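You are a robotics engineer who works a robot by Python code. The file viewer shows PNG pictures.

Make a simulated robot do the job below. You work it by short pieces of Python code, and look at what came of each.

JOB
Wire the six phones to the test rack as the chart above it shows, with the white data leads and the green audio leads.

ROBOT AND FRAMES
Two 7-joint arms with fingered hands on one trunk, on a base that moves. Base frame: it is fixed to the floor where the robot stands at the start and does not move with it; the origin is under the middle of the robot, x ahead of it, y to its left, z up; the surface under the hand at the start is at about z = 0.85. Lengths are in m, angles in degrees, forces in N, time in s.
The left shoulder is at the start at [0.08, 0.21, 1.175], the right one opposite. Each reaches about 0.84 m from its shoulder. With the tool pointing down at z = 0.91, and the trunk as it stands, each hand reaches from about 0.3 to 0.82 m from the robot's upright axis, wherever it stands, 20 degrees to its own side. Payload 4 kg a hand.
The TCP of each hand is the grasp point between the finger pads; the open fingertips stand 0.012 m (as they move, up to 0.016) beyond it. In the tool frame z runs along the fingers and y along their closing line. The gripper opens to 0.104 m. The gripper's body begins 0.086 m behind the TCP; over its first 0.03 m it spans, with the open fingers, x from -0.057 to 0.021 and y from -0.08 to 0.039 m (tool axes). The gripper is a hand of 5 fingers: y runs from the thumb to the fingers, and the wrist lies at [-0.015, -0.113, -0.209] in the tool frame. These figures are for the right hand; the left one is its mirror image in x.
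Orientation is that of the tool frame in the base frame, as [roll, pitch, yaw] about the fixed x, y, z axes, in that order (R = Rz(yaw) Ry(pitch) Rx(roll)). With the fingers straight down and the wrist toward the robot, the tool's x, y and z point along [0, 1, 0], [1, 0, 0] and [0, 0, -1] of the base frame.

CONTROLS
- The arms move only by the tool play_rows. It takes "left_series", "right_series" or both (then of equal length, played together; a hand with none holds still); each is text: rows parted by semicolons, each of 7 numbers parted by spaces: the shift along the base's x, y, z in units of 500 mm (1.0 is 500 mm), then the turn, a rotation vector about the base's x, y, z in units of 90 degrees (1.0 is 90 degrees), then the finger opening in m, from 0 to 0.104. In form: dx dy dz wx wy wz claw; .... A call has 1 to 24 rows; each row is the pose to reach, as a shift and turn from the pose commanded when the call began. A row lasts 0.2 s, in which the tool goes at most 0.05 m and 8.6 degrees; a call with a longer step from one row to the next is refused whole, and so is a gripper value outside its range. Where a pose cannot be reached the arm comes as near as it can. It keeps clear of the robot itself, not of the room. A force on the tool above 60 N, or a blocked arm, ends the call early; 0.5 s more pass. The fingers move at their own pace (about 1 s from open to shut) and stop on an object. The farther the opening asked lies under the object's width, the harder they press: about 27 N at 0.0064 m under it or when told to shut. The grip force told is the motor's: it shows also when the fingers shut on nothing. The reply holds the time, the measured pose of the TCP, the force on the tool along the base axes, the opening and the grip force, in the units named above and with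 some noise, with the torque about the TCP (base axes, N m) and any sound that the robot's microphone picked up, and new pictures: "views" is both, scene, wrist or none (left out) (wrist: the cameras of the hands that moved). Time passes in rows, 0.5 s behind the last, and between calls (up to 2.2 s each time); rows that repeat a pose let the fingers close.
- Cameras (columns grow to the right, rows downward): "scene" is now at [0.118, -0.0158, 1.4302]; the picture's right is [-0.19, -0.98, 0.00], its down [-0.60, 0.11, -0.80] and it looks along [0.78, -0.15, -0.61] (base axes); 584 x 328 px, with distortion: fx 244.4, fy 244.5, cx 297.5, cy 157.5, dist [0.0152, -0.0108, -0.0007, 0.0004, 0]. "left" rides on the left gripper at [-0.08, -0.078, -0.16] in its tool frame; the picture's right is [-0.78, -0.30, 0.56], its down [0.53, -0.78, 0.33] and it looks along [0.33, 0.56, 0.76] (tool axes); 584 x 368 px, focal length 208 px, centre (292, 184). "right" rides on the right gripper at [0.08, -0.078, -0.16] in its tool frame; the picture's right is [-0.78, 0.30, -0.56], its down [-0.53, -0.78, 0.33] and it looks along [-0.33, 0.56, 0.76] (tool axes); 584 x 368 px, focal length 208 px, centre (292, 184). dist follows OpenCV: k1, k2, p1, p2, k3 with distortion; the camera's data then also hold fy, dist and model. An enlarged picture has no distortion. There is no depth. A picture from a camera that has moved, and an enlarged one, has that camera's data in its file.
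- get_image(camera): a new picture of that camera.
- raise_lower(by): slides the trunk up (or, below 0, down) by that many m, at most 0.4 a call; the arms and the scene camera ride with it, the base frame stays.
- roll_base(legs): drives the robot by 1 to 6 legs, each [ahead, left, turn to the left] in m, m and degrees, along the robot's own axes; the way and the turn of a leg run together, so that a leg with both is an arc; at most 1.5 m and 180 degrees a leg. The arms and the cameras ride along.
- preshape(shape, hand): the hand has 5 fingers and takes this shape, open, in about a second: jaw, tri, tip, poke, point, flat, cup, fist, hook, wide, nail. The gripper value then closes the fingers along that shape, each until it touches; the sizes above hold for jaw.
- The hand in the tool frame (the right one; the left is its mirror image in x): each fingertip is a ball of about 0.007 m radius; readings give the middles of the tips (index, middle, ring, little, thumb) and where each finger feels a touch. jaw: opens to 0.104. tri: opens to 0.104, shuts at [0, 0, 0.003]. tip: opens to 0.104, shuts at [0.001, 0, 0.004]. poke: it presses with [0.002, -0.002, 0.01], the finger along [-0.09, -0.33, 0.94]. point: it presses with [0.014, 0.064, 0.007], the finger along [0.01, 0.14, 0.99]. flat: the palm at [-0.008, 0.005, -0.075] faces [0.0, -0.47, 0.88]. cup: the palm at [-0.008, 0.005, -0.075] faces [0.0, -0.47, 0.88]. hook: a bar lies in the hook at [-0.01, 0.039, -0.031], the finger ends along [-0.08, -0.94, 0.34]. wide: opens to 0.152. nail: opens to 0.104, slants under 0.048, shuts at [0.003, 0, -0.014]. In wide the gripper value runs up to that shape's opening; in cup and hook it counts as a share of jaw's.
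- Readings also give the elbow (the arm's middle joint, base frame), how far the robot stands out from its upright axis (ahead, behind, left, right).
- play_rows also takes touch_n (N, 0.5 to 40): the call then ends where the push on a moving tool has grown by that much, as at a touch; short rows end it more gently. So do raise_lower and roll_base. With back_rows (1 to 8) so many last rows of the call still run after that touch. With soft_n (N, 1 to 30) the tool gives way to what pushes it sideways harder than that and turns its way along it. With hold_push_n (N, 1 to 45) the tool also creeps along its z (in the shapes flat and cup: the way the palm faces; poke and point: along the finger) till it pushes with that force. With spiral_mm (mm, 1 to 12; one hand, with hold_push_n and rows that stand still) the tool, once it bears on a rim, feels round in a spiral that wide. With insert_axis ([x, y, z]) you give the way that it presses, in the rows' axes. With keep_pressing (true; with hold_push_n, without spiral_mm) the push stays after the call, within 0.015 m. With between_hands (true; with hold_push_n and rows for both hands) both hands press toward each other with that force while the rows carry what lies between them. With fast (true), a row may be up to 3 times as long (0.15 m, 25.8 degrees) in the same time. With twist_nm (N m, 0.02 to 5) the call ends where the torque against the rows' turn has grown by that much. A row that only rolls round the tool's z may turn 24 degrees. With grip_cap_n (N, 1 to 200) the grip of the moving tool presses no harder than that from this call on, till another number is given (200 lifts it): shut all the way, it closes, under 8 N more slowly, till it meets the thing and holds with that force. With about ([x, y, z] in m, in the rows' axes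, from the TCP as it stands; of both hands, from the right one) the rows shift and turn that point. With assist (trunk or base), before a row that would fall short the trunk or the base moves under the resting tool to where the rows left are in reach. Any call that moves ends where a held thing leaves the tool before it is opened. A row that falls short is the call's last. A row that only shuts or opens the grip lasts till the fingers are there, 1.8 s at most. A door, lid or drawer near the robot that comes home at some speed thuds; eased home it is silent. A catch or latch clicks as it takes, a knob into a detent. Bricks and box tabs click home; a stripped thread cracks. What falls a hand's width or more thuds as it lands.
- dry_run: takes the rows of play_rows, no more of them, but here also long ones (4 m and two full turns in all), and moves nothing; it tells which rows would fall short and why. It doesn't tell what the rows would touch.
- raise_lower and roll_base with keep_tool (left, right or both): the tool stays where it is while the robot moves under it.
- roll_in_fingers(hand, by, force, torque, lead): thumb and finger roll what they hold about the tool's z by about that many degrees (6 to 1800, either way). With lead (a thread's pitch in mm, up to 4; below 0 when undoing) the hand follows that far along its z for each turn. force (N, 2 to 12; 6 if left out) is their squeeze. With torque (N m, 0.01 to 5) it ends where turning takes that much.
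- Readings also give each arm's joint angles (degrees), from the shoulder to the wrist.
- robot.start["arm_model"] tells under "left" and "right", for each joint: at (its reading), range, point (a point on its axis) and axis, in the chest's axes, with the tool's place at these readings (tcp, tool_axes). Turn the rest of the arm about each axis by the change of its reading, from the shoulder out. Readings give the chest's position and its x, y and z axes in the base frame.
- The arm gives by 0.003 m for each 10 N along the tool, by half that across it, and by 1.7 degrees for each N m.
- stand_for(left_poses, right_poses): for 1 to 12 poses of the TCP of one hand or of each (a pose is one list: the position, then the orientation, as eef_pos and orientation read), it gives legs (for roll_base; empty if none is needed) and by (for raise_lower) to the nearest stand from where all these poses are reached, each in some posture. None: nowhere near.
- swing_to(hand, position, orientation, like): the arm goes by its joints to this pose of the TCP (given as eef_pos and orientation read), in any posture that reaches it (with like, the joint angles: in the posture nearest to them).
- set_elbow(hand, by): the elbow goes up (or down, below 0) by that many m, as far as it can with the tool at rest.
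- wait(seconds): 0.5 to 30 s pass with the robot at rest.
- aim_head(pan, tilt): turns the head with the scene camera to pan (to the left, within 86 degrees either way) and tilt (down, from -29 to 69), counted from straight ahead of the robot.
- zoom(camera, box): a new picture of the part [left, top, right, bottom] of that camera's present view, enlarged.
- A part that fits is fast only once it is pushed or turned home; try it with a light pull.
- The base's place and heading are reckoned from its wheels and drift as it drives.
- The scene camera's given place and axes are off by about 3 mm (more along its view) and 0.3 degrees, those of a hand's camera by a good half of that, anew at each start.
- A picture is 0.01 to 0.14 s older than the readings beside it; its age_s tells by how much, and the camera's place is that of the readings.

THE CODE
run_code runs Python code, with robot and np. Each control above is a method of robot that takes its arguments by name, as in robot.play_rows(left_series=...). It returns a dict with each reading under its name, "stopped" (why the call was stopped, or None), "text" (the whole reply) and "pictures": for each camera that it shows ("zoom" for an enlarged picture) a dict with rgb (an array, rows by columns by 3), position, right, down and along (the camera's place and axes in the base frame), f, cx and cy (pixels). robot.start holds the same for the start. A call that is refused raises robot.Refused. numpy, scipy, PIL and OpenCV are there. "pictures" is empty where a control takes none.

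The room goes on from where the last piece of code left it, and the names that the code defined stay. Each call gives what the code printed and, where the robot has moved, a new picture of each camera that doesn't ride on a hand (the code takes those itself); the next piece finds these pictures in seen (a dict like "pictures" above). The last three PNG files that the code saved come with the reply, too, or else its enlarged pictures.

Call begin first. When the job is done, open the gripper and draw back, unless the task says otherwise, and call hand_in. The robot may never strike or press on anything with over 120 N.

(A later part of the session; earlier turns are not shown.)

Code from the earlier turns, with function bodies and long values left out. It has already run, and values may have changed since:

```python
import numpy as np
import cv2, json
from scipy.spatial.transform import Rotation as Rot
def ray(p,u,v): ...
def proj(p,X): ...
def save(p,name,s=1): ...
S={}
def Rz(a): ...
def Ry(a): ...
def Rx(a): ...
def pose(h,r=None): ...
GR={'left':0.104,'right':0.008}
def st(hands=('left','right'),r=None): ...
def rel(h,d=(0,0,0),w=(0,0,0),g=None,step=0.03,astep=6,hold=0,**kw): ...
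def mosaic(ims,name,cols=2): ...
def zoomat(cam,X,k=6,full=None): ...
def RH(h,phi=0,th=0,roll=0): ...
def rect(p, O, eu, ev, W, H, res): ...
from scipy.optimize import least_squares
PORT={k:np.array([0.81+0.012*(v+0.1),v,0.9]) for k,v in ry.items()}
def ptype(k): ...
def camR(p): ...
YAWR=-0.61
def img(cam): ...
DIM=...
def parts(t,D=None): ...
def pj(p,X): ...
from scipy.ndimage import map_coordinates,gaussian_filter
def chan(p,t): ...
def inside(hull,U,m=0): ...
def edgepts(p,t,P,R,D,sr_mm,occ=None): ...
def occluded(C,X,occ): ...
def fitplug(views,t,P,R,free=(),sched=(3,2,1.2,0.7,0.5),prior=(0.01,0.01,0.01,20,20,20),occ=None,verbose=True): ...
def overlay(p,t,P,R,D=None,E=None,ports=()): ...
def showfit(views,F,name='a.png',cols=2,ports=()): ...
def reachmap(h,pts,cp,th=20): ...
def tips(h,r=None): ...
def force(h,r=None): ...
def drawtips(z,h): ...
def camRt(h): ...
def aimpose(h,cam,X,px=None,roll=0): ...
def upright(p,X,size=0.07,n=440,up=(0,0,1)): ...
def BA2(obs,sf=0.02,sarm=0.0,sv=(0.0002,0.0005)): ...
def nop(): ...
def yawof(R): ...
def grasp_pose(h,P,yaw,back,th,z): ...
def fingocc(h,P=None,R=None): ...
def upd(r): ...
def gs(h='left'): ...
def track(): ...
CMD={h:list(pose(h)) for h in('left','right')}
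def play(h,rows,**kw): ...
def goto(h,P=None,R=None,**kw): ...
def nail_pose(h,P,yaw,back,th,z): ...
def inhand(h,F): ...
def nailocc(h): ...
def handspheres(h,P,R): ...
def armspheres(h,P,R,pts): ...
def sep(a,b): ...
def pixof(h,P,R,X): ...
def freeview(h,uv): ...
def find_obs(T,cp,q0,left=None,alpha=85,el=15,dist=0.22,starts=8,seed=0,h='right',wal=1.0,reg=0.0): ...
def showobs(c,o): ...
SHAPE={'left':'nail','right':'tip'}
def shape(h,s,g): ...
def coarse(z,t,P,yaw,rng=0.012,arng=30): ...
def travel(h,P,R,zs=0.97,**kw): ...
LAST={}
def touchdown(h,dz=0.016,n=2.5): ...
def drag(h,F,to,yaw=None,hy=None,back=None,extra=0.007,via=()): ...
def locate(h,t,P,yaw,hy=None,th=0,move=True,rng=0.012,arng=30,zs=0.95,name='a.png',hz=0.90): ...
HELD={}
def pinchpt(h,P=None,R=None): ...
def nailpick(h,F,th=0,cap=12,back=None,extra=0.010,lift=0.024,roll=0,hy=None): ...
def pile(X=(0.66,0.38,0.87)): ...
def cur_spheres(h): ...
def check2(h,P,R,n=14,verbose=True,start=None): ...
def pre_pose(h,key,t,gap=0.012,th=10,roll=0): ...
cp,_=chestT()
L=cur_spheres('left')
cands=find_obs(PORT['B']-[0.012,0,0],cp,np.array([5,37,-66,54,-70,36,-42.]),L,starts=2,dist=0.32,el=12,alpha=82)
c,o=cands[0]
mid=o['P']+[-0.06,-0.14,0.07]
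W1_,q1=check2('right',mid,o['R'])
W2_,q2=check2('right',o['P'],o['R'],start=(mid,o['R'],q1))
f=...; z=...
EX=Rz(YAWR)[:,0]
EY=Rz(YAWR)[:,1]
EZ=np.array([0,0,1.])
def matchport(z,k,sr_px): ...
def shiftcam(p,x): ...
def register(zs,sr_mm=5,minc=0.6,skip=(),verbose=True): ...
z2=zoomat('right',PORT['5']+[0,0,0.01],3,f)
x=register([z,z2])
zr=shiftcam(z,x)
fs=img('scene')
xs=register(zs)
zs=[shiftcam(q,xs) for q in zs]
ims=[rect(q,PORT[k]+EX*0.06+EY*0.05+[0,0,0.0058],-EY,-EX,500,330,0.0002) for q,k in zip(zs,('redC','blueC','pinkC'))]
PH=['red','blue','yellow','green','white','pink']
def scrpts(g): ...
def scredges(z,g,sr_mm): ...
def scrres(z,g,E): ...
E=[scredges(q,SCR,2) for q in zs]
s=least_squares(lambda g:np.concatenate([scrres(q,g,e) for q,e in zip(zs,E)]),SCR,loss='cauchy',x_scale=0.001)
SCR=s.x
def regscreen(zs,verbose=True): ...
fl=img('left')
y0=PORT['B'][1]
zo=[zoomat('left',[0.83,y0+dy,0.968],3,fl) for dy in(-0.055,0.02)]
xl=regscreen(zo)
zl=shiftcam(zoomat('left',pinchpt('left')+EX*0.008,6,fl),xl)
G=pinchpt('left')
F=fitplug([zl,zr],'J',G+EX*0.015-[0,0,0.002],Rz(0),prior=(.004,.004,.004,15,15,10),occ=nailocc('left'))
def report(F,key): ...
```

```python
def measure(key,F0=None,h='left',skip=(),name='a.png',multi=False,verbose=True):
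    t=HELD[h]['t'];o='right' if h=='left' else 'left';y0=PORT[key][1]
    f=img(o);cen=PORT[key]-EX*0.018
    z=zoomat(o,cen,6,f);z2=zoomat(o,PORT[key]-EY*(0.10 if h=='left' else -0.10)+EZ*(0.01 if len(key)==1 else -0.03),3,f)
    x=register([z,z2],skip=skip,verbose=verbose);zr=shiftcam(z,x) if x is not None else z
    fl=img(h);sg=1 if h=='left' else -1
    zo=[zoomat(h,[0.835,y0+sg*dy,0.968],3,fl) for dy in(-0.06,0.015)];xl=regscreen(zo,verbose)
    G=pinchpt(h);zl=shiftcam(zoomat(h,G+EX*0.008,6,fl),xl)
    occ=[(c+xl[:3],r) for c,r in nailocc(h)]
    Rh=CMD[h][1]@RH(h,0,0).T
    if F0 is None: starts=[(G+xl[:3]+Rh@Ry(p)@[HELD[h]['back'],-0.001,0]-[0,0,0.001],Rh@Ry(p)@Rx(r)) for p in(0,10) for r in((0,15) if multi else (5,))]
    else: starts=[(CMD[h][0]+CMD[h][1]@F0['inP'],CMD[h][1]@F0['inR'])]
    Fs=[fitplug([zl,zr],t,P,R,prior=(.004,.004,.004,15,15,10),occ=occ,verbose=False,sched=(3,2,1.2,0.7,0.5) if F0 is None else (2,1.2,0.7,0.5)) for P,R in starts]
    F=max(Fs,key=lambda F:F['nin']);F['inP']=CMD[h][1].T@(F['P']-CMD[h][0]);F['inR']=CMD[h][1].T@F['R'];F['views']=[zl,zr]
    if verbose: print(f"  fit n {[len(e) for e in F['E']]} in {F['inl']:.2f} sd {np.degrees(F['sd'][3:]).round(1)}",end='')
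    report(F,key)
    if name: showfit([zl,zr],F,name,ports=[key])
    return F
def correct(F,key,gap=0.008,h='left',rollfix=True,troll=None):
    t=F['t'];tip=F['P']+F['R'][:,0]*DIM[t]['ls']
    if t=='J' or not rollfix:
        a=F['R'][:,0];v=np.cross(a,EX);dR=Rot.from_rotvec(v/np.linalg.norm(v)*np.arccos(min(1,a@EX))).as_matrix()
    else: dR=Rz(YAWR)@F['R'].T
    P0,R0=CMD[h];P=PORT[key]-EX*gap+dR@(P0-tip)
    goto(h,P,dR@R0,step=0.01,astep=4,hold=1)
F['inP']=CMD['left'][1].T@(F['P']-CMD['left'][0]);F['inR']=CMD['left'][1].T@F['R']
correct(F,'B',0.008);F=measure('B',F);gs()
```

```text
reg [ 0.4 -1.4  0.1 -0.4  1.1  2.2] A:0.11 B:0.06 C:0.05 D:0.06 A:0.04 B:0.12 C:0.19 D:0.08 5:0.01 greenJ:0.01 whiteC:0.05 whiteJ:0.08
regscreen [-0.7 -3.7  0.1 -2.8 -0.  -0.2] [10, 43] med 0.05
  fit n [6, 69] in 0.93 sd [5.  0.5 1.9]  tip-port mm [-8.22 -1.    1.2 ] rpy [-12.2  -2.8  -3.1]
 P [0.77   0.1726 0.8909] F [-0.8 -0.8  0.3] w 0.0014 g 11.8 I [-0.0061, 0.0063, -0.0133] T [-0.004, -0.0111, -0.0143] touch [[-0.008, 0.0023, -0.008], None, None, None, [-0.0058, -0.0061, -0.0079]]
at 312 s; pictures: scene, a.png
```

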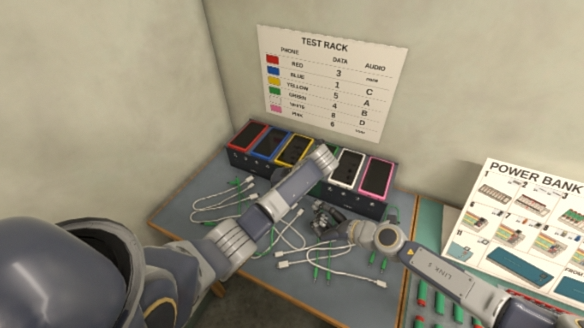

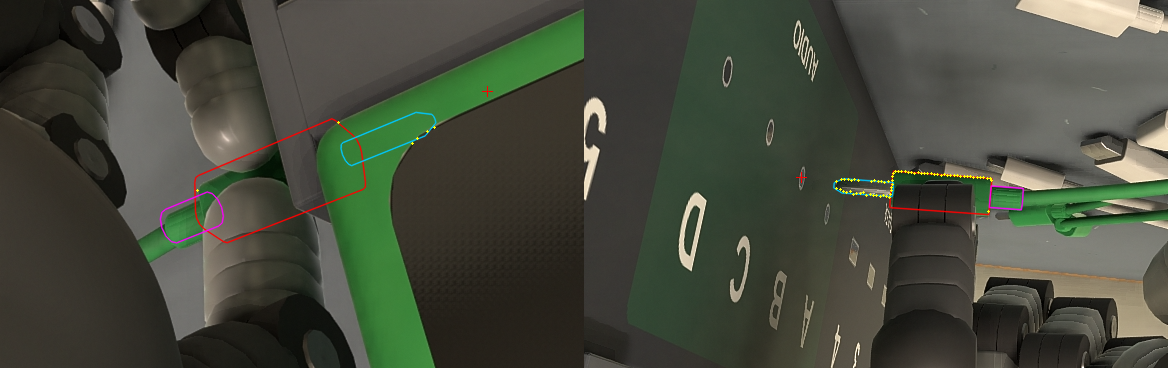

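```python
OWN={'left':zl}
def hidden(C,X):
    # does the rack hide X from camera C?
    xe=PORT['B'][0]+0.0107*(X[1]-0.169)-0.004
    if C[0]<xe: return False
    s=(0.968-X[2])/(C[2]-X[2]);return X[0]+s*(C[0]-X[0])>xe
def measure(key,F0=None,h='left',skip=(),name='a.png',multi=False,verbose=True,reuse=None):
    t=HELD[h]['t'];o='right' if h=='left' else 'left';y0=PORT[key][1]
    f=img(o);cen=PORT[key]-EX*0.018
    z=zoomat(o,cen,6,f);z2=zoomat(o,PORT[key]-EY*(0.10 if h=='left' else -0.10)+EZ*(0.01 if len(key)==1 else -0.03),3,f)
    x=register([z,z2],skip=skip,verbose=verbose);zr=shiftcam(z,x) if x is not None else z
    fl=img(h);sg=1 if h=='left' else -1
    zo=[zoomat(h,[0.835,y0+sg*dy,0.968],3,fl) for dy in(-0.06,0.015)];xl=regscreen(zo,verbose)
    G=pinchpt(h);zl=shiftcam(zoomat(h,G+EX*0.008,6,fl),xl);live=zl
    if reuse is None: reuse=F0 is not None and hidden(zl['position'],G+EX*(HELD[h]['back']+DIM[t]['ls']*0.5))
    if reuse: zl=dict(OWN[h],**{k:zl[k] for k in('position','right','down','along')})
    else: OWN[h]=zl
    occ=[(c+xl[:3],r) for c,r in nailocc(h)]
    Rh=CMD[h][1]@RH(h,0,0).T
    if F0 is None: starts=[(G+xl[:3]+Rh@Ry(p)@[HELD[h]['back'],-0.001,0]-[0,0,0.001],Rh@Ry(p)@Rx(r)) for p in(0,10) for r in((0,15) if multi else (5,))]
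    else: starts=[(CMD[h][0]+CMD[h][1]@F0['inP'],CMD[h][1]@F0['inR'])]
    Fs=[fitplug([zl,zr],t,P,R,prior=(.004,.004,.004,15,15,10),occ=occ,verbose=False,sched=(3,2,1.2,0.7,0.5) if F0 is None else (2,1.2,0.7,0.5)) for P,R in starts]
    F=max(Fs,key=lambda F:F['nin']);F['inP']=CMD[h][1].T@(F['P']-CMD[h][0]);F['inR']=CMD[h][1].T@F['R'];F['views']=[zl,zr]
    if verbose: print(f"  fit reuse {reuse} n {[len(e) for e in F['E']]} in {F['inl']:.2f} sd {np.degrees(F['sd'][3:]).round(1)}",end='')
    report(F,key)
    if name: showfit([zl,zr],F,name,ports=[key])
    return F
F['inR']=CMD['left'][1].T@Rx(12)
F=measure('B',F)
X=PORT['B']+[-0.02,-0.02,0.035];save(upright(zoomat('right',X,2.6),X,0.12,520),'b.png')
```

```text
reg [ 0.4 -1.4  0.1 -0.4  1.1  2.2] A:0.11 B:0.06 C:0.05 D:0.06 A:0.04 B:0.12 C:0.19 D:0.09 5:0.01 greenJ:0.02 whiteC:0.05 whiteJ:0.08
regscreen [-0.7 -3.7  0.1 -2.8  0.  -0.1] [10, 43] med 0.05
  fit reuse True n [60, 25] in 0.92 sd [2.  1.2 0.6]  tip-port mm [-8.39  0.56 -0.89] rpy [11.9 -0.7  0.4]
at 312 s; pictures: a.png, b.png
```

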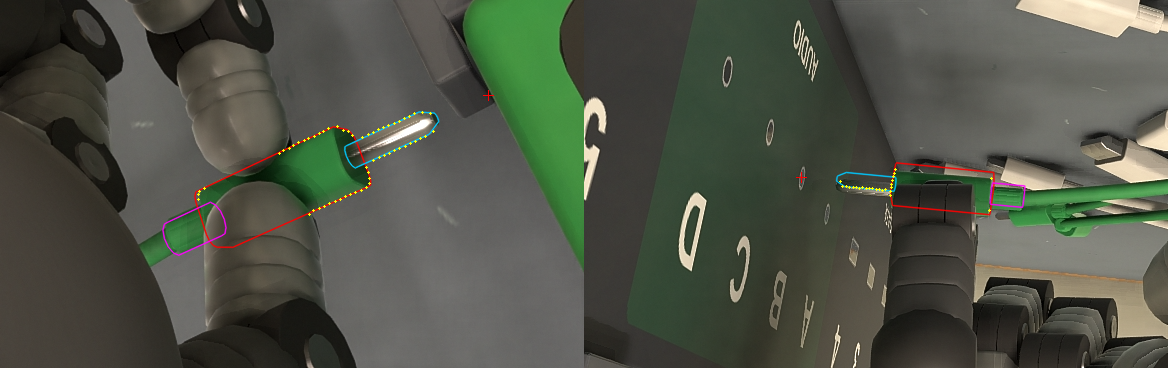

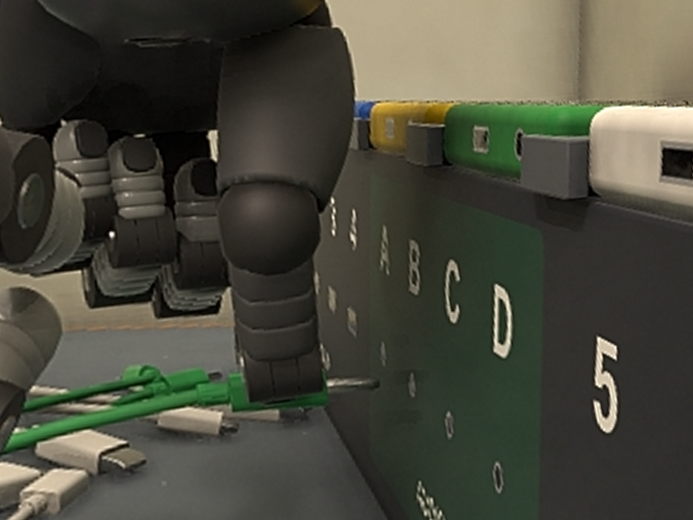

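```python
def bestfit(views,t,starts,occ):
    Fs=[fitplug(views,t,P,R,prior=(.004,.004,.004,15,10,8),occ=occ,verbose=False,sched=(2.5,1.5,0.9,0.5)) for P,R in starts]
    Fs.sort(key=lambda F:-F['nin']);return Fs[0],[F['nin'] for F in Fs]
def measure(key,F0=None,h='left',skip=(),name='a.png',verbose=True,reuse=None):
    t=HELD[h]['t'];o='right' if h=='left' else 'left';y0=PORT[key][1]
    f=img(o);cen=PORT[key]-EX*0.018
    z=zoomat(o,cen,6,f);z2=zoomat(o,PORT[key]-EY*(0.10 if h=='left' else -0.10)+EZ*(0.01 if len(key)==1 else -0.03),3,f)
    x=register([z,z2],skip=skip,verbose=verbose);zr=shiftcam(z,x) if x is not None else z
    fl=img(h);sg=1 if h=='left' else -1
    zo=[zoomat(h,[0.835,y0+sg*dy,0.968],3,fl) for dy in(-0.06,0.015)];xl=regscreen(zo,verbose)
    G=pinchpt(h);zl=shiftcam(zoomat(h,G+EX*0.008,6,fl),xl);LAST['live']=zl
    if reuse is None: reuse=F0 is not None and hidden(zl['position'],G+EX*(HELD[h]['back']+DIM[t]['ls']*0.5))
    if reuse: zl=dict(OWN[h],**{k:zl[k] for k in('position','right','down','along')})
    else: OWN[h]=zl
    # hand pose as the registered own camera sees it
    Rc=camR(zl);Pm,Rm=pose(h);Rf=camR(fl);dR=Rc@Rf.T
    occ=[(zl['position']+dR@(c-fl['position']),r) for c,r in nailocc(h)];G=zl['position']+dR@(pinchpt(h,Pm,Rm)-fl['position'])
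    Rh=CMD[h][1]@RH(h,0,0).T;ax=Rc[:,2]
    if F0 is None: starts=[(G+Rh@Ry(p)@[HELD[h]['back'],-0.001,0]+ax*d,Rh@Ry(p)@Rx(r)) for p in(0,10) for r in(0,14) for d in(-0.001,0.002)]
    else: starts=[(zl['position']+Rc@F0['cP']+ax*d,Rc@F0['cR']) for d in(0,-0.002,0.002)]
    F,ns=bestfit([zl,zr],t,starts,occ)
    F['cP']=Rc.T@(F['P']-zl['position']);F['cR']=Rc.T@F['R'];F['views']=[zl,zr];F['G']=G
    if verbose: print(f"  fit reuse {reuse} n {[len(e) for e in F['E']]} {ns} in {F['inl']:.2f} sd {np.degrees(F['sd'][3:]).round(1)} pinch {(F['R'].T@(G-F['P'])*1000).round(1)}")
    report(F,key)
    if name: showfit([zl,zr],F,name,ports=[key])
    return F
Rc=camR(F['views'][0]);F['cP']=Rc.T@(F['P']-F['views'][0]['position']);F['cR']=Rc.T@F['R']
F=measure('B',F)
```

```text
reg [ 0.4 -1.4  0.1 -0.3  1.1  2.2] A:0.12 B:0.06 C:0.05 D:0.06 A:0.04 B:0.12 C:0.18 D:0.08 5:0.01 greenJ:0.02 whiteC:0.04 whiteJ:0.08
regscreen [-0.7 -3.7  0.1 -3.   0.  -0.1] [10, 43] med 0.05
  fit reuse True n [55, 48] [88, 77, 76] in 0.85 sd [2.4 0.9 0.6] pinch [-17.8  -0.8   2. ]
  tip-port mm [-8.39 -0.63  1.64] rpy [15.4 -1.4 -0.1]
at 312 s; pictures: a.png
```

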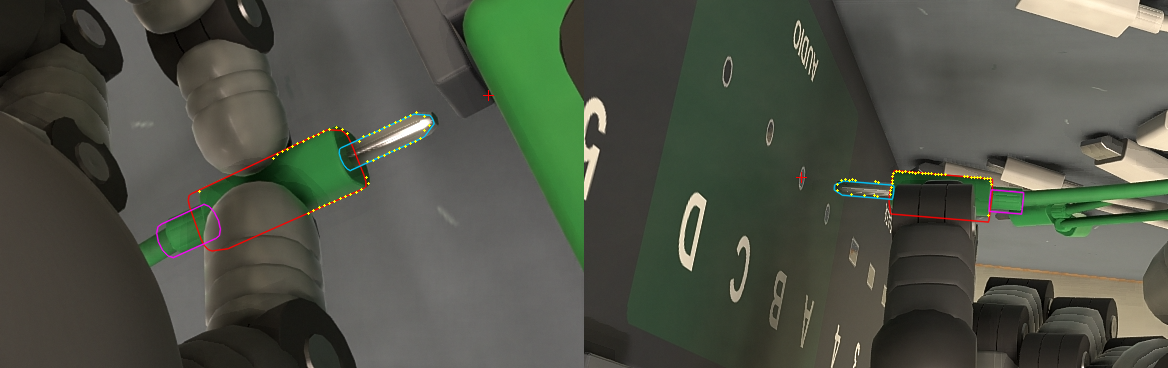

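```python
def nudge(F,key,gap,h='left'):
    tip=F['P']+F['R'][:,0]*DIM[F['t']]['ls'];rel(h,PORT[key]-EX*gap-tip,step=0.004,hold=1)
nudge(F,'B',0.003);F=measure('B',F);gs()
```

```text
reg [ 0.5 -1.4  0.2 -0.7  1.4  2.1] A:0.03 B:0.06 C:0.05 D:0.04 B:0.11 C:0.23 D:0.12 5:0.04 whiteC:0.03 whiteJ:0.07
regscreen [-0.6 -2.9  0.6 -1.1  0.3 -0. ] [10, 43] med 0.03
  fit reuse True n [55, 57] [93, 88, 79] in 0.83 sd [2.4 0.7 0.5] pinch [-17.5   0.3   2.5]
  tip-port mm [-2.78 -0.87 -0.45] rpy [15.1 -0.6  0.3]
 P [0.7759 0.1718 0.8895] F [-0.7 -0.8  0.9] w 0.0014 g 11.7 I [-0.0061, 0.0063, -0.0133] T [-0.004, -0.0111, -0.0143] touch [[-0.0086, 0.0014, -0.0087], None, None, None, [-0.0063, -0.0056, -0.008]]
at 313 s; pictures: scene, a.png
```

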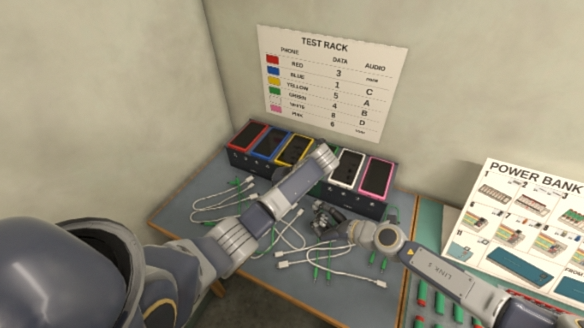

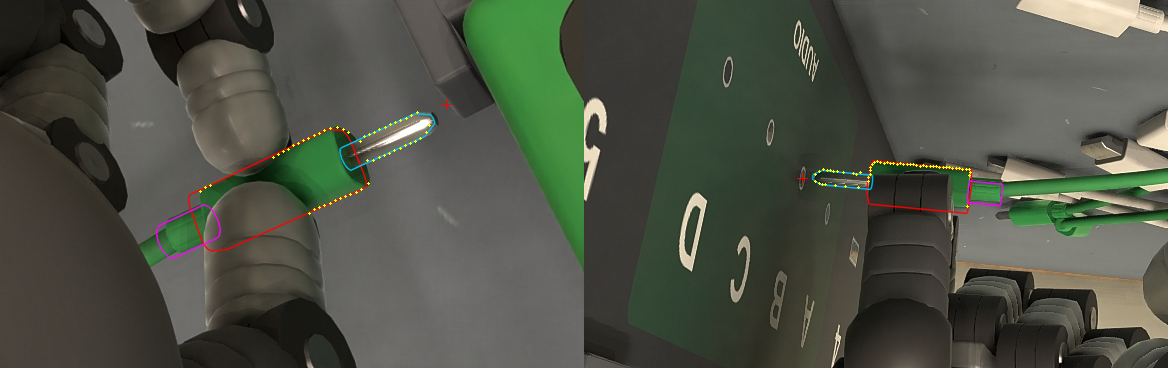

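```python
def push(h,d,n=5,step=0.001,**kw):
    k=int(np.ceil(abs(d)/step));r=play(h,[(EX*d*(i+1)/k,(0,0,0),GR[h]) for i in range(k)],touch_n=n,**kw)
    snd=[l for l in r['text'].split('\n') if 'sound' in l or 'hear' in l]
    print('push',r['stopped'] and r['stopped'][:60],snd,end='');gs(h);return r
def side(key,h='right',k=6):
    X=PORT[key]-EX*0.012;return upright(zoomat(h,X,k),X,0.05,368)
nudge(F,'B',0.002);push('left',0.009)
mosaic([side('B'),zoomat('left',pinchpt('left'),6)],'a.png')
```

```text
push None [] P [0.7832 0.1719 0.8908] F [-3.9 -1.6  0.1] w 0.0014 g 11.9 I [-0.0061, 0.0063, -0.0133] T [-0.004, -0.0111, -0.0143] touch [[-0.0058, 0.0021, -0.0085], None, None, None, [-0.0086, -0.0071, -0.0083]]
at 315 s; pictures: scene, a.png
```

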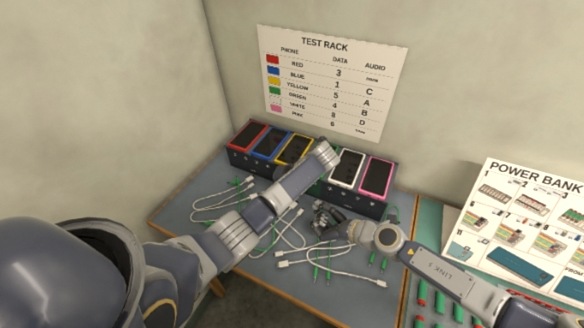

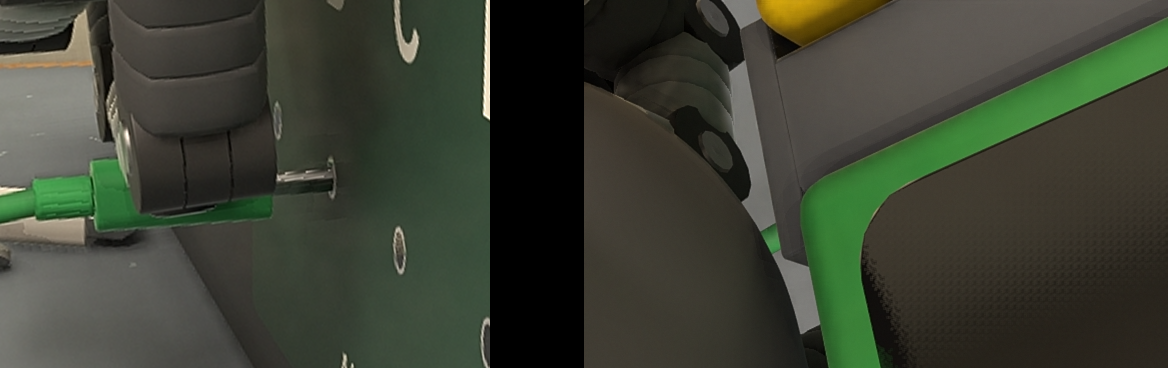

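```python
def pivot(h,deg,**kw):
    P0,R0=CMD[h];G=pinchpt(h);rows=[];n=int(np.ceil(abs(deg)/2))
    for i in range(n):
        w=-EY*np.radians(deg)*(i+1)/n;rows.append((G+Rot.from_rotvec(w).apply(P0-G)-P0,w,GR[h]))
    return play(h,rows+[rows[-1]],**kw)
pivot('left',10,grip_cap_n=6);gs();a=side('B')
X=PORT['B']+[-0.02,-0.02,0.035]
mosaic([a,upright(zoomat('right',X,2.6),X,0.12,368)],'a.png');print(S['left_torque'])
```

```text
P [0.7874 0.1727 0.8897] F [ 0.5 -2.1  0.4] w 0.0023 g 6.1 I [-0.0045, 0.0071, -0.0125] T [-0.0044, -0.0124, -0.0156] touch [[-0.001, 0.0017, -0.0079], None, None, None, [-0.0076, -0.0072, -0.0082]]
[-0.06, -0.01, -0.01]
at 317 s; pictures: scene, a.png
```

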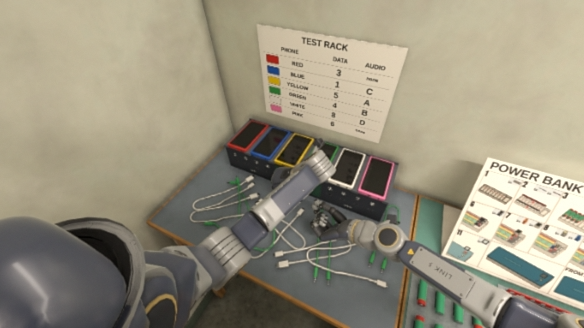

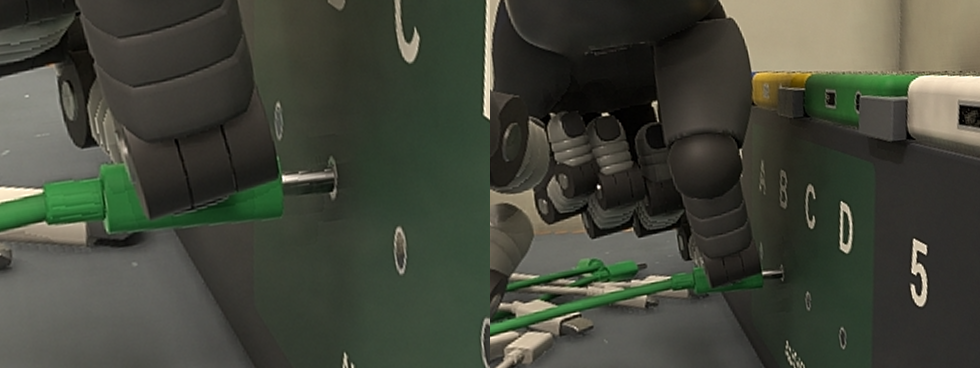

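```python
rel('left',g=0,hold=1,grip_cap_n=14);gs()
r=push('left',0.005,n=10);a=side('B')
r=push('left',0.005,n=10);b=side('B');print(r['text'][:1200])
mosaic([a,b],'a.png')
```

```text
STOP stopped in row 2 (left hand): the held thing left the tool; the commanded pose is now the measured one
 P [0.7869 0.1741 0.892 ] F [ 0.1 -1.4  0.4] w 0.0 g 14.1 I [-0.0042, 0.0038, -0.0148] T [-0.003, -0.0068, -0.0168] touch [None, None, None, None, None]
push None [] P [0.7913 0.173  0.8911] F [-0.1  0.7  3.5] w 0.0 g 14.1 I [-0.005, 0.0029, -0.0145] T [-0.0031, -0.0055, -0.0166] touch [None, None, None, None, None]
push None [] P [0.7955 0.1737 0.8913] F [-1.7 -0.2  3.2] w 0.0 g 14.0 I [-0.005, 0.0029, -0.0145] T [-0.0031, -0.0055, -0.0166] touch [None, None, None, None, None]
clock: 320.7
left_eef_pos: [0.8097, -0.0863, 0.8913]
left_orientation: [-179.3, 12.6, 167.2]
left_contact_force: [-1.7, 0.4, 3.2]
left_torque: [0.01, -0.02, -0.03]
left_grip_width: 0.0
left_grasp_force: 14.0
left_shape: nail
left_fingertips: [[-0.005, 0.0029, -0.0145], [0.0075, -0.0019, -0.0599], [0.0251, -0.0037, -0.0651], [0.0375, -0.0059, -0.0704], [-0.0031, -0.0055, -0.0166]]
left_joint angles: [14.5, 38.0, -37.3, 60.4, -16.3, -95.5, 114.4]
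left_elbow: [0.4836, -0.0013, 1.0664]
right_eef_pos: [0.7018, -0.182, 0.9438]
right_orientation: [-82.8, 19.6, -42.2]
right_contact_force: [0.5, 0.0, 0.3]
right_torque: [-0.03, -0.05, 0.01]
right_grip_width: 0.0039
right_grasp_force: 0.1
right_shape: tip
right_fingertips: [[0.0014, 0.0085, 0.0037], [-0.0099, -0.0043, -0.0471], [-0.0254, -0.0071, -0.056], [-0.0368, -0.0071, -0.0622], [-0.0004, -0.0098, 0.0029]]
right_joint angles: [17.8, 52.4, -101.0, 68.0, -59.4, 16.2, -48.6]
right_elbow: [0.3633, -0.5559, 1.1322]
left joints allow a turn about the tool's z of: [250.0, -80.0]
trunk travel left (down, up): [-0.686, 0.154]
robot x, y, heading: [0.1737, -0.1769, -18.4]
stands out: [0.589, 0.27, 0.335, 0.366]
chest position: [0.1733, -0.1754, 1.
at 321 s; pictures: scene, a.png
```

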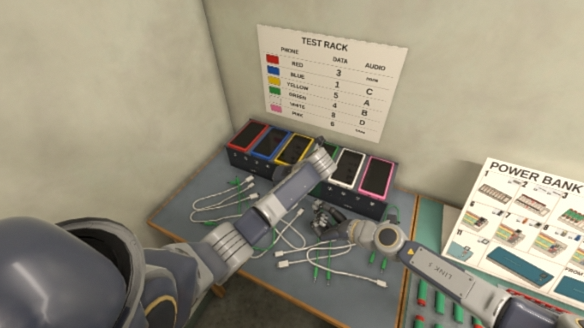

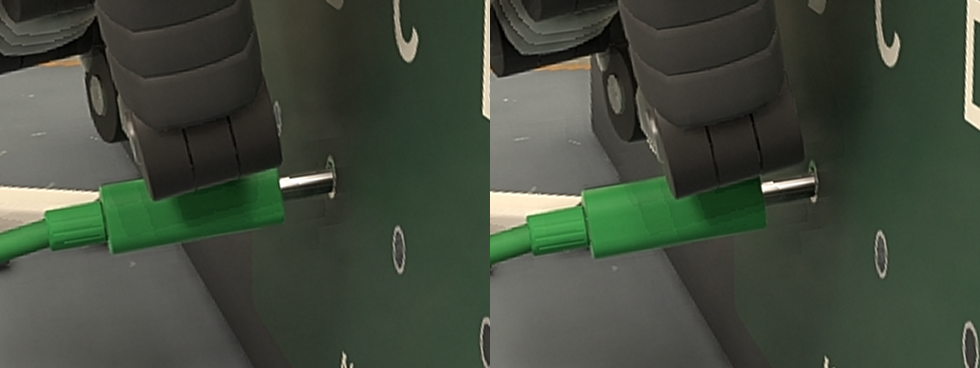

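```python
rel('left',(-0.003,0,0.008),step=0.003);rel('left',(-0.03,0,0.03),step=0.015)
shape('left','tip',0.02)
def tippt(h,P=None,R=None):
    if P is None: P,R=CMD[h]
    return P+R@np.array([0,-0.0003,0.004])
def tip_pose(h,G,R): return np.array(G)-R@np.array([0,-0.0003,0.004])
R=RH('left',YAWR,25);G=PORT['B']-EX*0.024+[0,0.0025,0.018]
goto('left',tip_pose('left',G,R),R);gs()
X=PORT['B']-EX*0.02
mosaic([upright(zoomat('right',X,5),X+[0,0,0.008],0.07,368),zoomat('left',X,5)],'a.png')
```

```text
P [0.7853 0.1708 0.9168] F [0.1 0.1 0.5] w 0.0191 g 0.1 I [-0.0001, 0.016, 0.0035] T [-0.0001, -0.0178, 0.0034] touch [None, None, None, None, None]
at 326 s; pictures: scene, a.png
```

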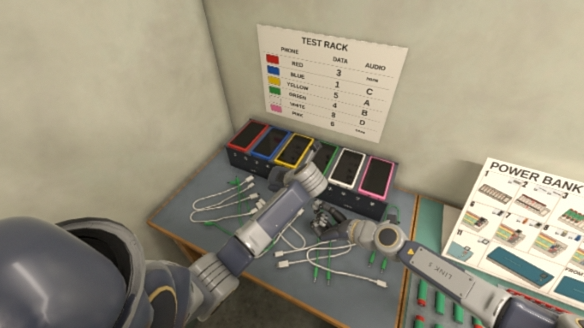

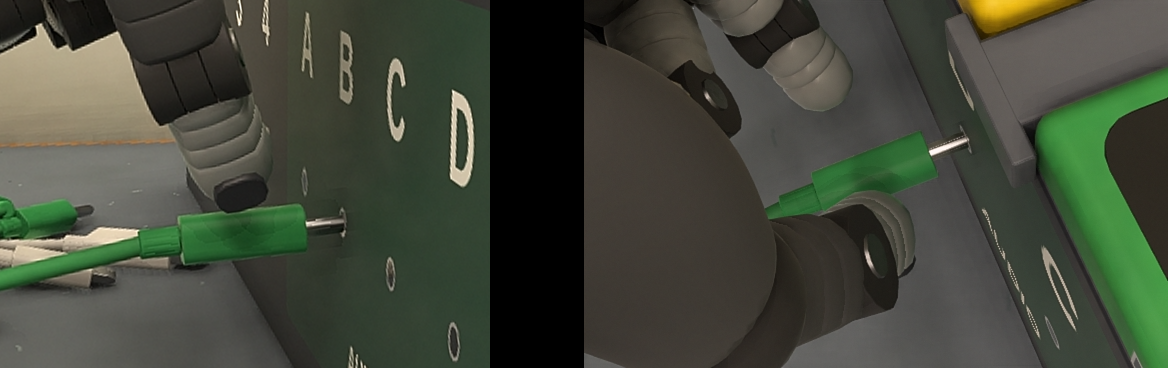

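```python
class Halt(Exception): pass
def need(r=None):
    if S['stopped']: raise Halt(S['stopped'])
def inport(key,t,out=0.007,h='left',skip=(),name='a.png',verbose=True):
    o='right' if h=='left' else 'left';y0=PORT[key][1];sg=1 if h=='left' else -1
    f=img(o);z=zoomat(o,PORT[key]-EX*0.018,6,f);z2=zoomat(o,PORT[key]-EY*0.10*sg+EZ*(0.01 if len(key)==1 else -0.03),3,f)
    x=register([z,z2],skip=tuple(skip)+(key,),verbose=verbose);zr=shiftcam(z,x) if x is not None else z
    fl=img(h);zo=[zoomat(h,[0.835,y0+sg*dy,0.968],3,fl) for dy in(-0.06,0.015)];xl=regscreen(zo,verbose)
    zl=shiftcam(zoomat(h,PORT[key]-EX*0.015,6,fl),xl);Pm,Rm=pose(h);dR=camR(zl)@camR(fl).T
    tr=lambda c:zl['position']+dR@(c-fl['position'])
    occ=[(tr(c),r) for c,r in (fingocc if SHAPE[h]=='tip' else nailocc)(h)]
    D0=dict(DIM[t]);DIM[t]['ls']=0.0015   # shell is hidden in the port
    try: F,ns=bestfit([zl,zr],t,[(PORT[key]-EX*d,Rz(YAWR)@Ry(p)) for d in(max(out-0.003,0),out,out+0.003) for p in(0,-6)],occ)
    finally: DIM[t].update(D0)
    F['off']=tr(Pm)-CMD[h][0];Rr=Rz(YAWR).T;F['d']=Rr@(F['P']-PORT[key]);F['views']=[zl,zr]
    print(f"  inport {key}: face-port mm {(F['d']*1000).round(2)} rpy {Rot.from_matrix(Rr@F['R']).as_euler('xyz',degrees=True).round(1)} n {[len(e) for e in F['E']]} {ns} off {(F['off']*1000).round(1)}")
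    if name: showfit([zl,zr],F,name,ports=[key])
    return F
Fp=inport('B','J',0.0075)
```

```text
reg [ 0.9 -1.6  0.7 -0.4  1.5  0.3] A:0.10 C:0.03 D:0.04 C:0.15 D:0.10 5:0.01 greenJ:0.02 whiteC:0.03 whiteJ:0.08
regscreen [ 0.  -2.8  0.8 -1.5 -0.5 -0.3] [24, 81] med 0.05
  inport B: face-port mm [-7.52 -1.12 -0.28] rpy [-7.4 -4.1 -1.2] n [43, 63] [95, 94, 93, 91, 91, 90] off [-0.6 -4.1 -2.1]
at 326 s; pictures: a.png
```

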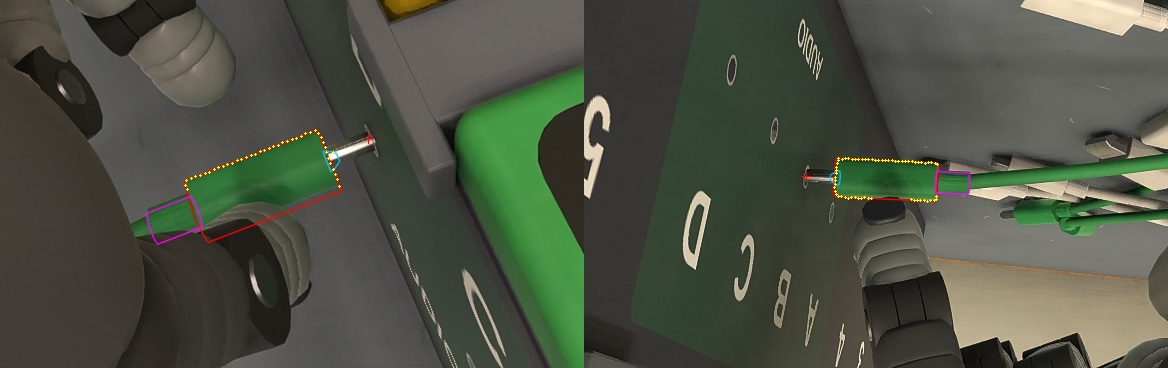

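```python
fl=img('left');y0=PORT['B'][1]
zo=[zoomat('left',[0.835,y0+dy,0.968],3,fl) for dy in(-0.14,-0.06,0.015,0.09)]
zp=[zoomat('left',PORT[k],6,fl) for k in('C','D','5','6')]
x=regscreen(zo);print(x*1000)
ims=[]
for q,k in zip(zp,('C','D','5','6')):
    qq=shiftcam(q,x);im=qq['rgb'].copy()
    for kk in PORT:
        u=proj(qq,PORT[kk])
        if 0<u[0]<584 and 0<u[1]<368: cv2.drawMarker(im,(int(round(u[0])),int(round(u[1]))),(255,0,0),cv2.MARKER_CROSS,8,1)
    ims.append(im)
mosaic(ims,'a.png');print(fl['position'])
```

```text
regscreen [ 0.3 -3.  -0.3  2.8 -0.1  0.4] [25, 24, 81, 122] med 0.05
[ 0.3313 -2.9738 -0.259   2.7931 -0.138   0.3618]
[0.7877 0.0933 1.0957]
at 326 s; pictures: a.png
```

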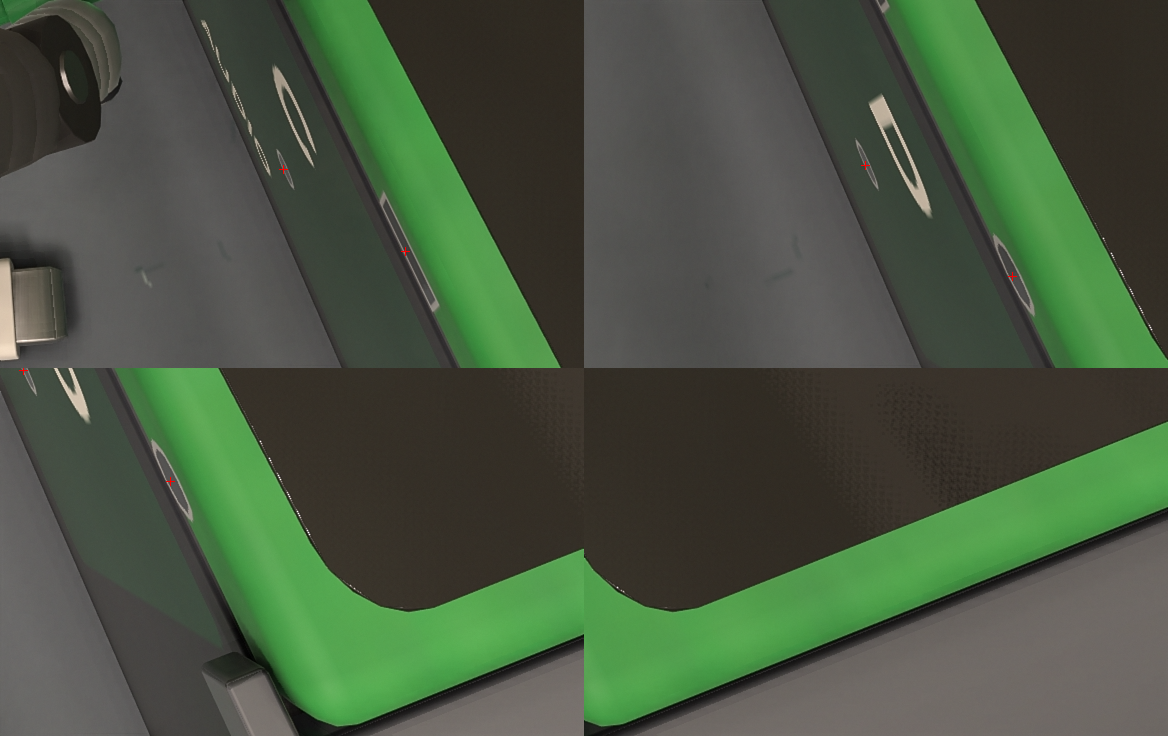

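```python
zp.append(zoomat('left',PORT['B']+[0,0.01,0],6,fl))
def portres(x):
    out=[]
    for q in zp:
        qq=shiftcam(q,x)
        for k in PORT:
            d=(PORT[k]-qq['position'])@qq['along']
            if d<0.03: continue
            m=matchport(qq,k,25)
            if m and m[1]>0.5:
                o,dd=ray(qq,*m[0]);Y=o+dd*(PORT[k][2]-o[2])/dd[2];out.append(f"{k}({m[1]:.2f}) {((Y-PORT[k])*1000).round(2)[:2]}")
    print(' | '.join(out))
portres(x);portres(regscreen(zo[1:3]))
z2_=[zoomat('left',[0.84,y0+dy,0.968],2,fl) for dy in(-0.10,0.04)];portres(regscreen(z2_));nop()
```

```text
C(0.73) [ 0.33 -0.07] | greenC(0.64) [ 0.28 -0.06] | D(0.76) [ 0.3 -0. ] | greenJ(0.61) [0.23 0.03] | greenJ(0.55) [0.23 0.03] | A(0.74) [ 0.3  -0.23]
regscreen [ 0.  -2.8  0.7 -1.6 -0.8 -0.4] [24, 81] med 0.04
C(0.75) [ 0.25 -0.56] | greenC(0.67) [ 0.24 -0.37] | D(0.77) [ 0.23 -0.68] | greenJ(0.62) [ 0.14 -0.38] | greenJ(0.58) [ 0.16 -0.51] | A(0.70) [ 0.26 -0.44]
regscreen [ 0.3 -3.  -0.3  2.7 -0.6  0.1] [50, 162] med 0.09
C(0.71) [ 0.35 -0.3 ] | greenC(0.64) [ 0.3  -0.09] | D(0.73) [0.33 0.01] | greenJ(0.61) [0.21 0.01] | greenJ(0.56) [0.21 0.01] | A(0.72) [ 0.37 -0.18]
at 326 s; pictures: none, as the robot has not moved
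```

```python
def ownreg(h,y0,verbose=True):
    fl=img(h);sg=1 if h=='left' else -1
    ys=[np.clip(y0+sg*dy,-0.09,0.39) for dy in(-0.15,-0.07,0.015,0.09)];ys=[y for i,y in enumerate(ys) if all(abs(y-y2)>0.02 for y2 in ys[:i])]
    return fl,regscreen([zoomat(h,[0.838,y,0.968],3,fl) for y in ys],verbose)
def obsreg(key,o,skip=(),verbose=True):
    sg=1 if o=='right' else -1
    f=img(o);z=zoomat(o,PORT[key]-EX*0.018,6,f);z2=zoomat(o,PORT[key]-EY*0.09*sg+EZ*(0.015 if len(key)==1 else -0.03),3,f)
    x=register([z,z2],skip=tuple(skip)+tuple(USED),verbose=verbose)
    return shiftcam(z,x) if x is not None else z
USED=[]
def measure(key,F0=None,h='left',skip=(),name='a.png',verbose=False,reuse=None):
    t=HELD[h]['t'];o='right' if h=='left' else 'left'
    zr=obsreg(key,o,skip,verbose);fl,xl=ownreg(h,PORT[key][1],verbose)
    G=pinchpt(h);zl=shiftcam(zoomat(h,G+EX*0.008,6,fl),xl);LAST['live']=zl
    if reuse is None: reuse=F0 is not None and hidden(zl['position'],G+EX*(HELD[h]['back']+DIM[t]['ls']*0.5))
    if reuse: zl=dict(OWN[h],**{k:zl[k] for k in('position','right','down','along')})
    else: OWN[h]=zl
    Rc=camR(zl);Pm,Rm=pose(h);Rf=camR(fl);dR=Rc@Rf.T
    occ=[(zl['position']+dR@(c-fl['position']),r) for c,r in nailocc(h)];G=zl['position']+dR@(pinchpt(h,Pm,Rm)-fl['position'])
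    Rh=CMD[h][1]@RH(h,0,0).T;ax=Rc[:,2]
    if F0 is None: starts=[(G+Rh@Ry(p)@[HELD[h]['back'],-0.001,0]+ax*d,Rh@Ry(p)@Rx(r)) for p in(4,14) for r in(0,14) for d in(-0.001,0.002)]
    else: starts=[(zl['position']+Rc@F0['cP']+ax*d,Rc@F0['cR']) for d in(0,-0.002,0.002)]
    F,ns=bestfit([zl,zr],t,starts,occ)
    F['cP']=Rc.T@(F['P']-zl['position']);F['cR']=Rc.T@F['R'];F['views']=[zl,zr];F['G']=G
    print(f"  fit reuse {reuse} n {[len(e) for e in F['E']]} {ns[:4]} in {F['inl']:.2f} sd {np.degrees(F['sd'][3:]).round(1)} pinch {(F['R'].T@(G-F['P'])*1000).round(1)}",end='')
    report(F,key)
    if name: showfit([zl,zr],F,name,ports=[key])
    return F
def inport(key,t,out=0.007,h='left',skip=(),name='a.png',verbose=False):
    o='right' if h=='left' else 'left'
    zr=obsreg(key,o,tuple(skip)+(key,),verbose);fl,xl=ownreg(h,PORT[key][1],verbose)
    zl=shiftcam(zoomat(h,PORT[key]-EX*0.015,6,fl),xl);Pm,Rm=pose(h);dR=camR(zl)@camR(fl).T
    tr=lambda c:zl['position']+dR@(c-fl['position'])
    occ=[(tr(c),r) for c,r in (fingocc if SHAPE[h]=='tip' else nailocc)(h)]
    D0=dict(DIM[t]);DIM[t]['ls']=0.0015
    try: F,ns=bestfit([zl,zr],t,[(PORT[key]-EX*d,Rz(YAWR)@Ry(p)) for d in(max(out-0.003,0),out,out+0.003) for p in(0,-6)],occ)
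    finally: DIM[t].update(D0)
    F['off']=tr(Pm)-CMD[h][0];Rr=Rz(YAWR).T;F['d']=Rr@(F['P']-PORT[key]);F['views']=[zl,zr]
    print(f"  inport {key}: face-port mm {(F['d']*1000).round(2)} rpy {Rot.from_matrix(Rr@F['R']).as_euler('xyz',degrees=True).round(1)} n {[len(e) for e in F['E']]} {ns[:3]} off {(F['off']*1000).round(1)}")
    if name: showfit([zl,zr],F,name,ports=[key])
    return F
Fp=inport('B','J',0.0075,name=None)
R=CMD['left'][1];G=Fp['P']-Fp['R'][:,0]*0.016-Fp['off']
goto('left',tip_pose('left',G,R),R,step=0.005,hold=1);gs();a=[side('B'),zoomat('left',G,6)]
rel('left',g=0,hold=2,grip_cap_n=8);gs()
mosaic(a+[side('B'),zoomat('left',G,6)],'a.png')
```

```text
inport B: face-port mm [-7.36 -0.71 -0.33] rpy [-7.3 -4.  -1.1] n [44, 59] [92, 92, 92] off [-0.3 -3.5 -2.9]
 P [0.7872 0.1726 0.9017] F [ 1.   0.1 -0.4] w 0.0191 g 0.1 I [-0.0001, 0.016, 0.0035] T [-0.0001, -0.0178, 0.0034] touch [None, None, None, None, None]
 P [0.7874 0.1723 0.9021] F [-0.1  0.2  0.1] w 0.004 g 7.6 I [-0.0006, 0.0078, 0.0039] T [-0.0002, -0.0114, 0.0022] touch [[-0.0005, 0.0031, 0.0037], None, None, None, [-0.0005, -0.0054, 0.0032]]
at 329 s; pictures: scene, a.png
```

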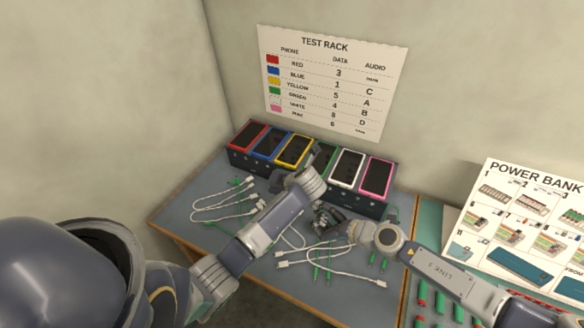

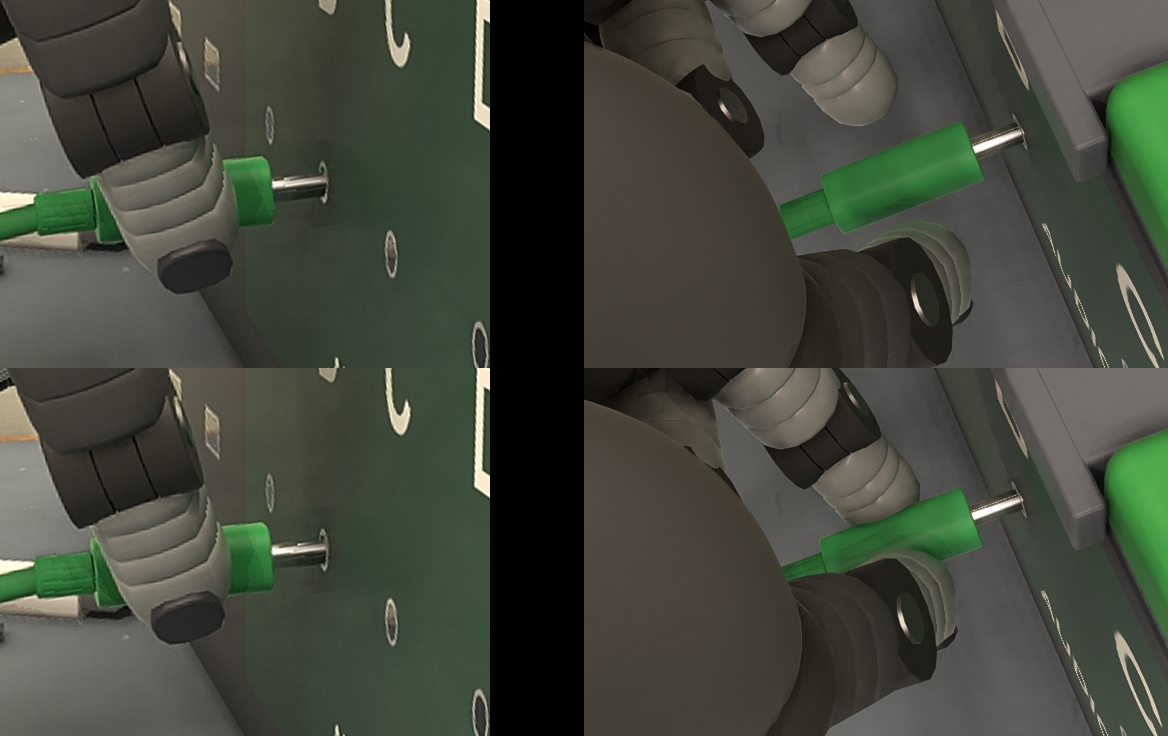

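```python
rel('left',(0,0,0.001),g=0,hold=2,grip_cap_n=25);need();gs()
for i in range(5):
    r=push('left',0.002,n=12)
    if r['stopped'] or force('left')[0]<-14: break
print([l for l in r['text'].split('\n') if not l.startswith(('left','right'))])
mosaic([side('B'),zoomat('left',PORT['B']-EX*0.012,6)],'a.png')
```

```text
P [0.7873 0.1727 0.9022] F [0.9 0.4 0. ] w 0.0027 g 25.3 I [-0.0008, 0.0072, 0.004] T [0.0003, -0.01, 0.0023] touch [[-0.0012, 0.003, 0.0037], None, None, None, [-0.0005, -0.0055, 0.0041]]
push None [] P [0.7869 0.1724 0.9011] F [-1.4  0.6  0.4] w 0.0027 g 24.8 I [-0.0008, 0.0072, 0.004] T [0.001, -0.0102, 0.0021] touch [[-0.0012, 0.003, 0.0032], None, None, None, [0.0008, -0.0061, 0.0043]]
push None [] P [0.7885 0.1728 0.903 ] F [-4.7  1.5  0.7] w 0.0027 g 25.0 I [-0.0008, 0.0072, 0.004] T [0.001, -0.0102, 0.0021] touch [[-0.0001, 0.0024, 0.0041], None, None, None, [0.001, -0.0049, 0.0043]]
push None [] P [0.7899 0.1721 0.9027] F [-6.8  1.6  0. ] w 0.0027 g 24.4 I [-0.0008, 0.0072, 0.004] T [0.001, -0.0102, 0.0021] touch [[-0.0014, 0.0029, 0.0037], None, None, None, [0.0016, -0.0047, 0.0033]]
push None [] P [0.7909 0.1724 0.9025] F [-10.1   1.1  -0.2] w 0.0027 g 25.3 I [-0.0008, 0.0072, 0.004] T [0.001, -0.0102, 0.0021] touch [[-0.001, 0.0031, 0.004], None, None, None, [0.002, -0.005, 0.0034]]
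push None [] P [0.7918 0.1716 0.902 ] F [-12.8   0.7   1.5] w 0.0027 g 25.1 I [-0.0008, 0.0072, 0.004] T [0.0018, -0.0097, 0.002] touch [[-0.0012, 0.0031, 0.0036], None, None, None, [0.0017, -0.0049, 0.0029]]
['clock: 333.7', 'trunk travel left (down, up): [-0.686, 0.154]', 'robot x, y, heading: [0.1737, -0.1769, -18.4]', 'stands out: [0.587, 0.27, 0.332, 0.365]', 'chest position: [0.1714, -0.1749, 1.3119]', 'chest axes: [[0.949, -0.3153, -0.0004], [0.3153, 0.949, -0.0004], [0.0005, 0.0003, 1.0]]', 'head pan, tilt: [25.1, 45.0]']
at 334 s; pictures: scene, a.png
```

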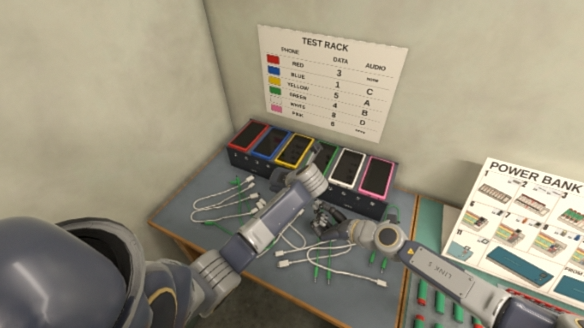

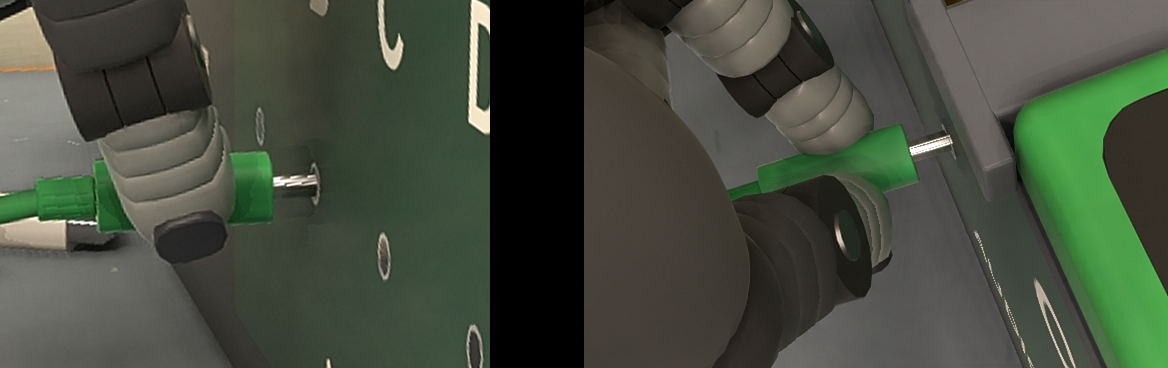

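```python
Fp=inport('B','J',0.006,name='b.png')
for i in range(4):
    r=push('left',0.002,n=12)
    if r['stopped'] or force('left')[0]<-20: break
print([l for l in r['text'].split('\n') if not l.startswith(('left','right','chest','head','stands','robot','trunk'))])
Fp=inport('B','J',0.004)
```

```text
inport B: face-port mm [-6.09  0.79 -0.74] rpy [17.1  1.4 -2.6] n [39, 26] [53, 52, 52] off [-5.9 -3.  -2.9]
push None [] P [0.7928 0.1713 0.902 ] F [-15.    0.3   2.6] w 0.0027 g 25.0 I [-0.0008, 0.0072, 0.004] T [0.0018, -0.0097, 0.002] touch [[-0.0007, 0.0033, 0.0043], None, None, None, [0.0019, -0.0049, 0.0029]]
push None [] P [0.795  0.1711 0.9024] F [-15.   -0.3   3.6] w 0.0027 g 24.9 I [-0.0008, 0.0072, 0.004] T [0.0028, -0.0092, 0.0013] touch [[-0.0017, 0.0041, 0.0041], None, None, None, [0.0042, -0.0048, 0.0032]]
push None [] P [0.796  0.1721 0.9028] F [-15.4   0.3   2.9] w 0.0027 g 24.8 I [-0.0008, 0.0072, 0.004] T [0.0065, -0.0091, 0.0009] touch [[-0.0009, 0.0031, 0.0041], None, None, None, [0.0058, -0.0053, 0.0033]]
push None [] P [0.7973 0.1728 0.9026] F [-15.1  -0.1   5. ] w 0.0027 g 24.9 I [-0.0008, 0.0072, 0.004] T [0.0067, -0.0085, 0.0009] touch [[-0.0009, 0.0029, 0.0056], None, None, None, [0.0066, -0.005, 0.0017]]
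['clock: 337.2']
  inport B: face-port mm [-5.22  2.27 -0.48] rpy [-2.9 -2.5 -6.9] n [24, 25] [43, 43, 41] off [-1.6  2.7 -4.3]
at 337 s; pictures: scene, b.png, a.png
```

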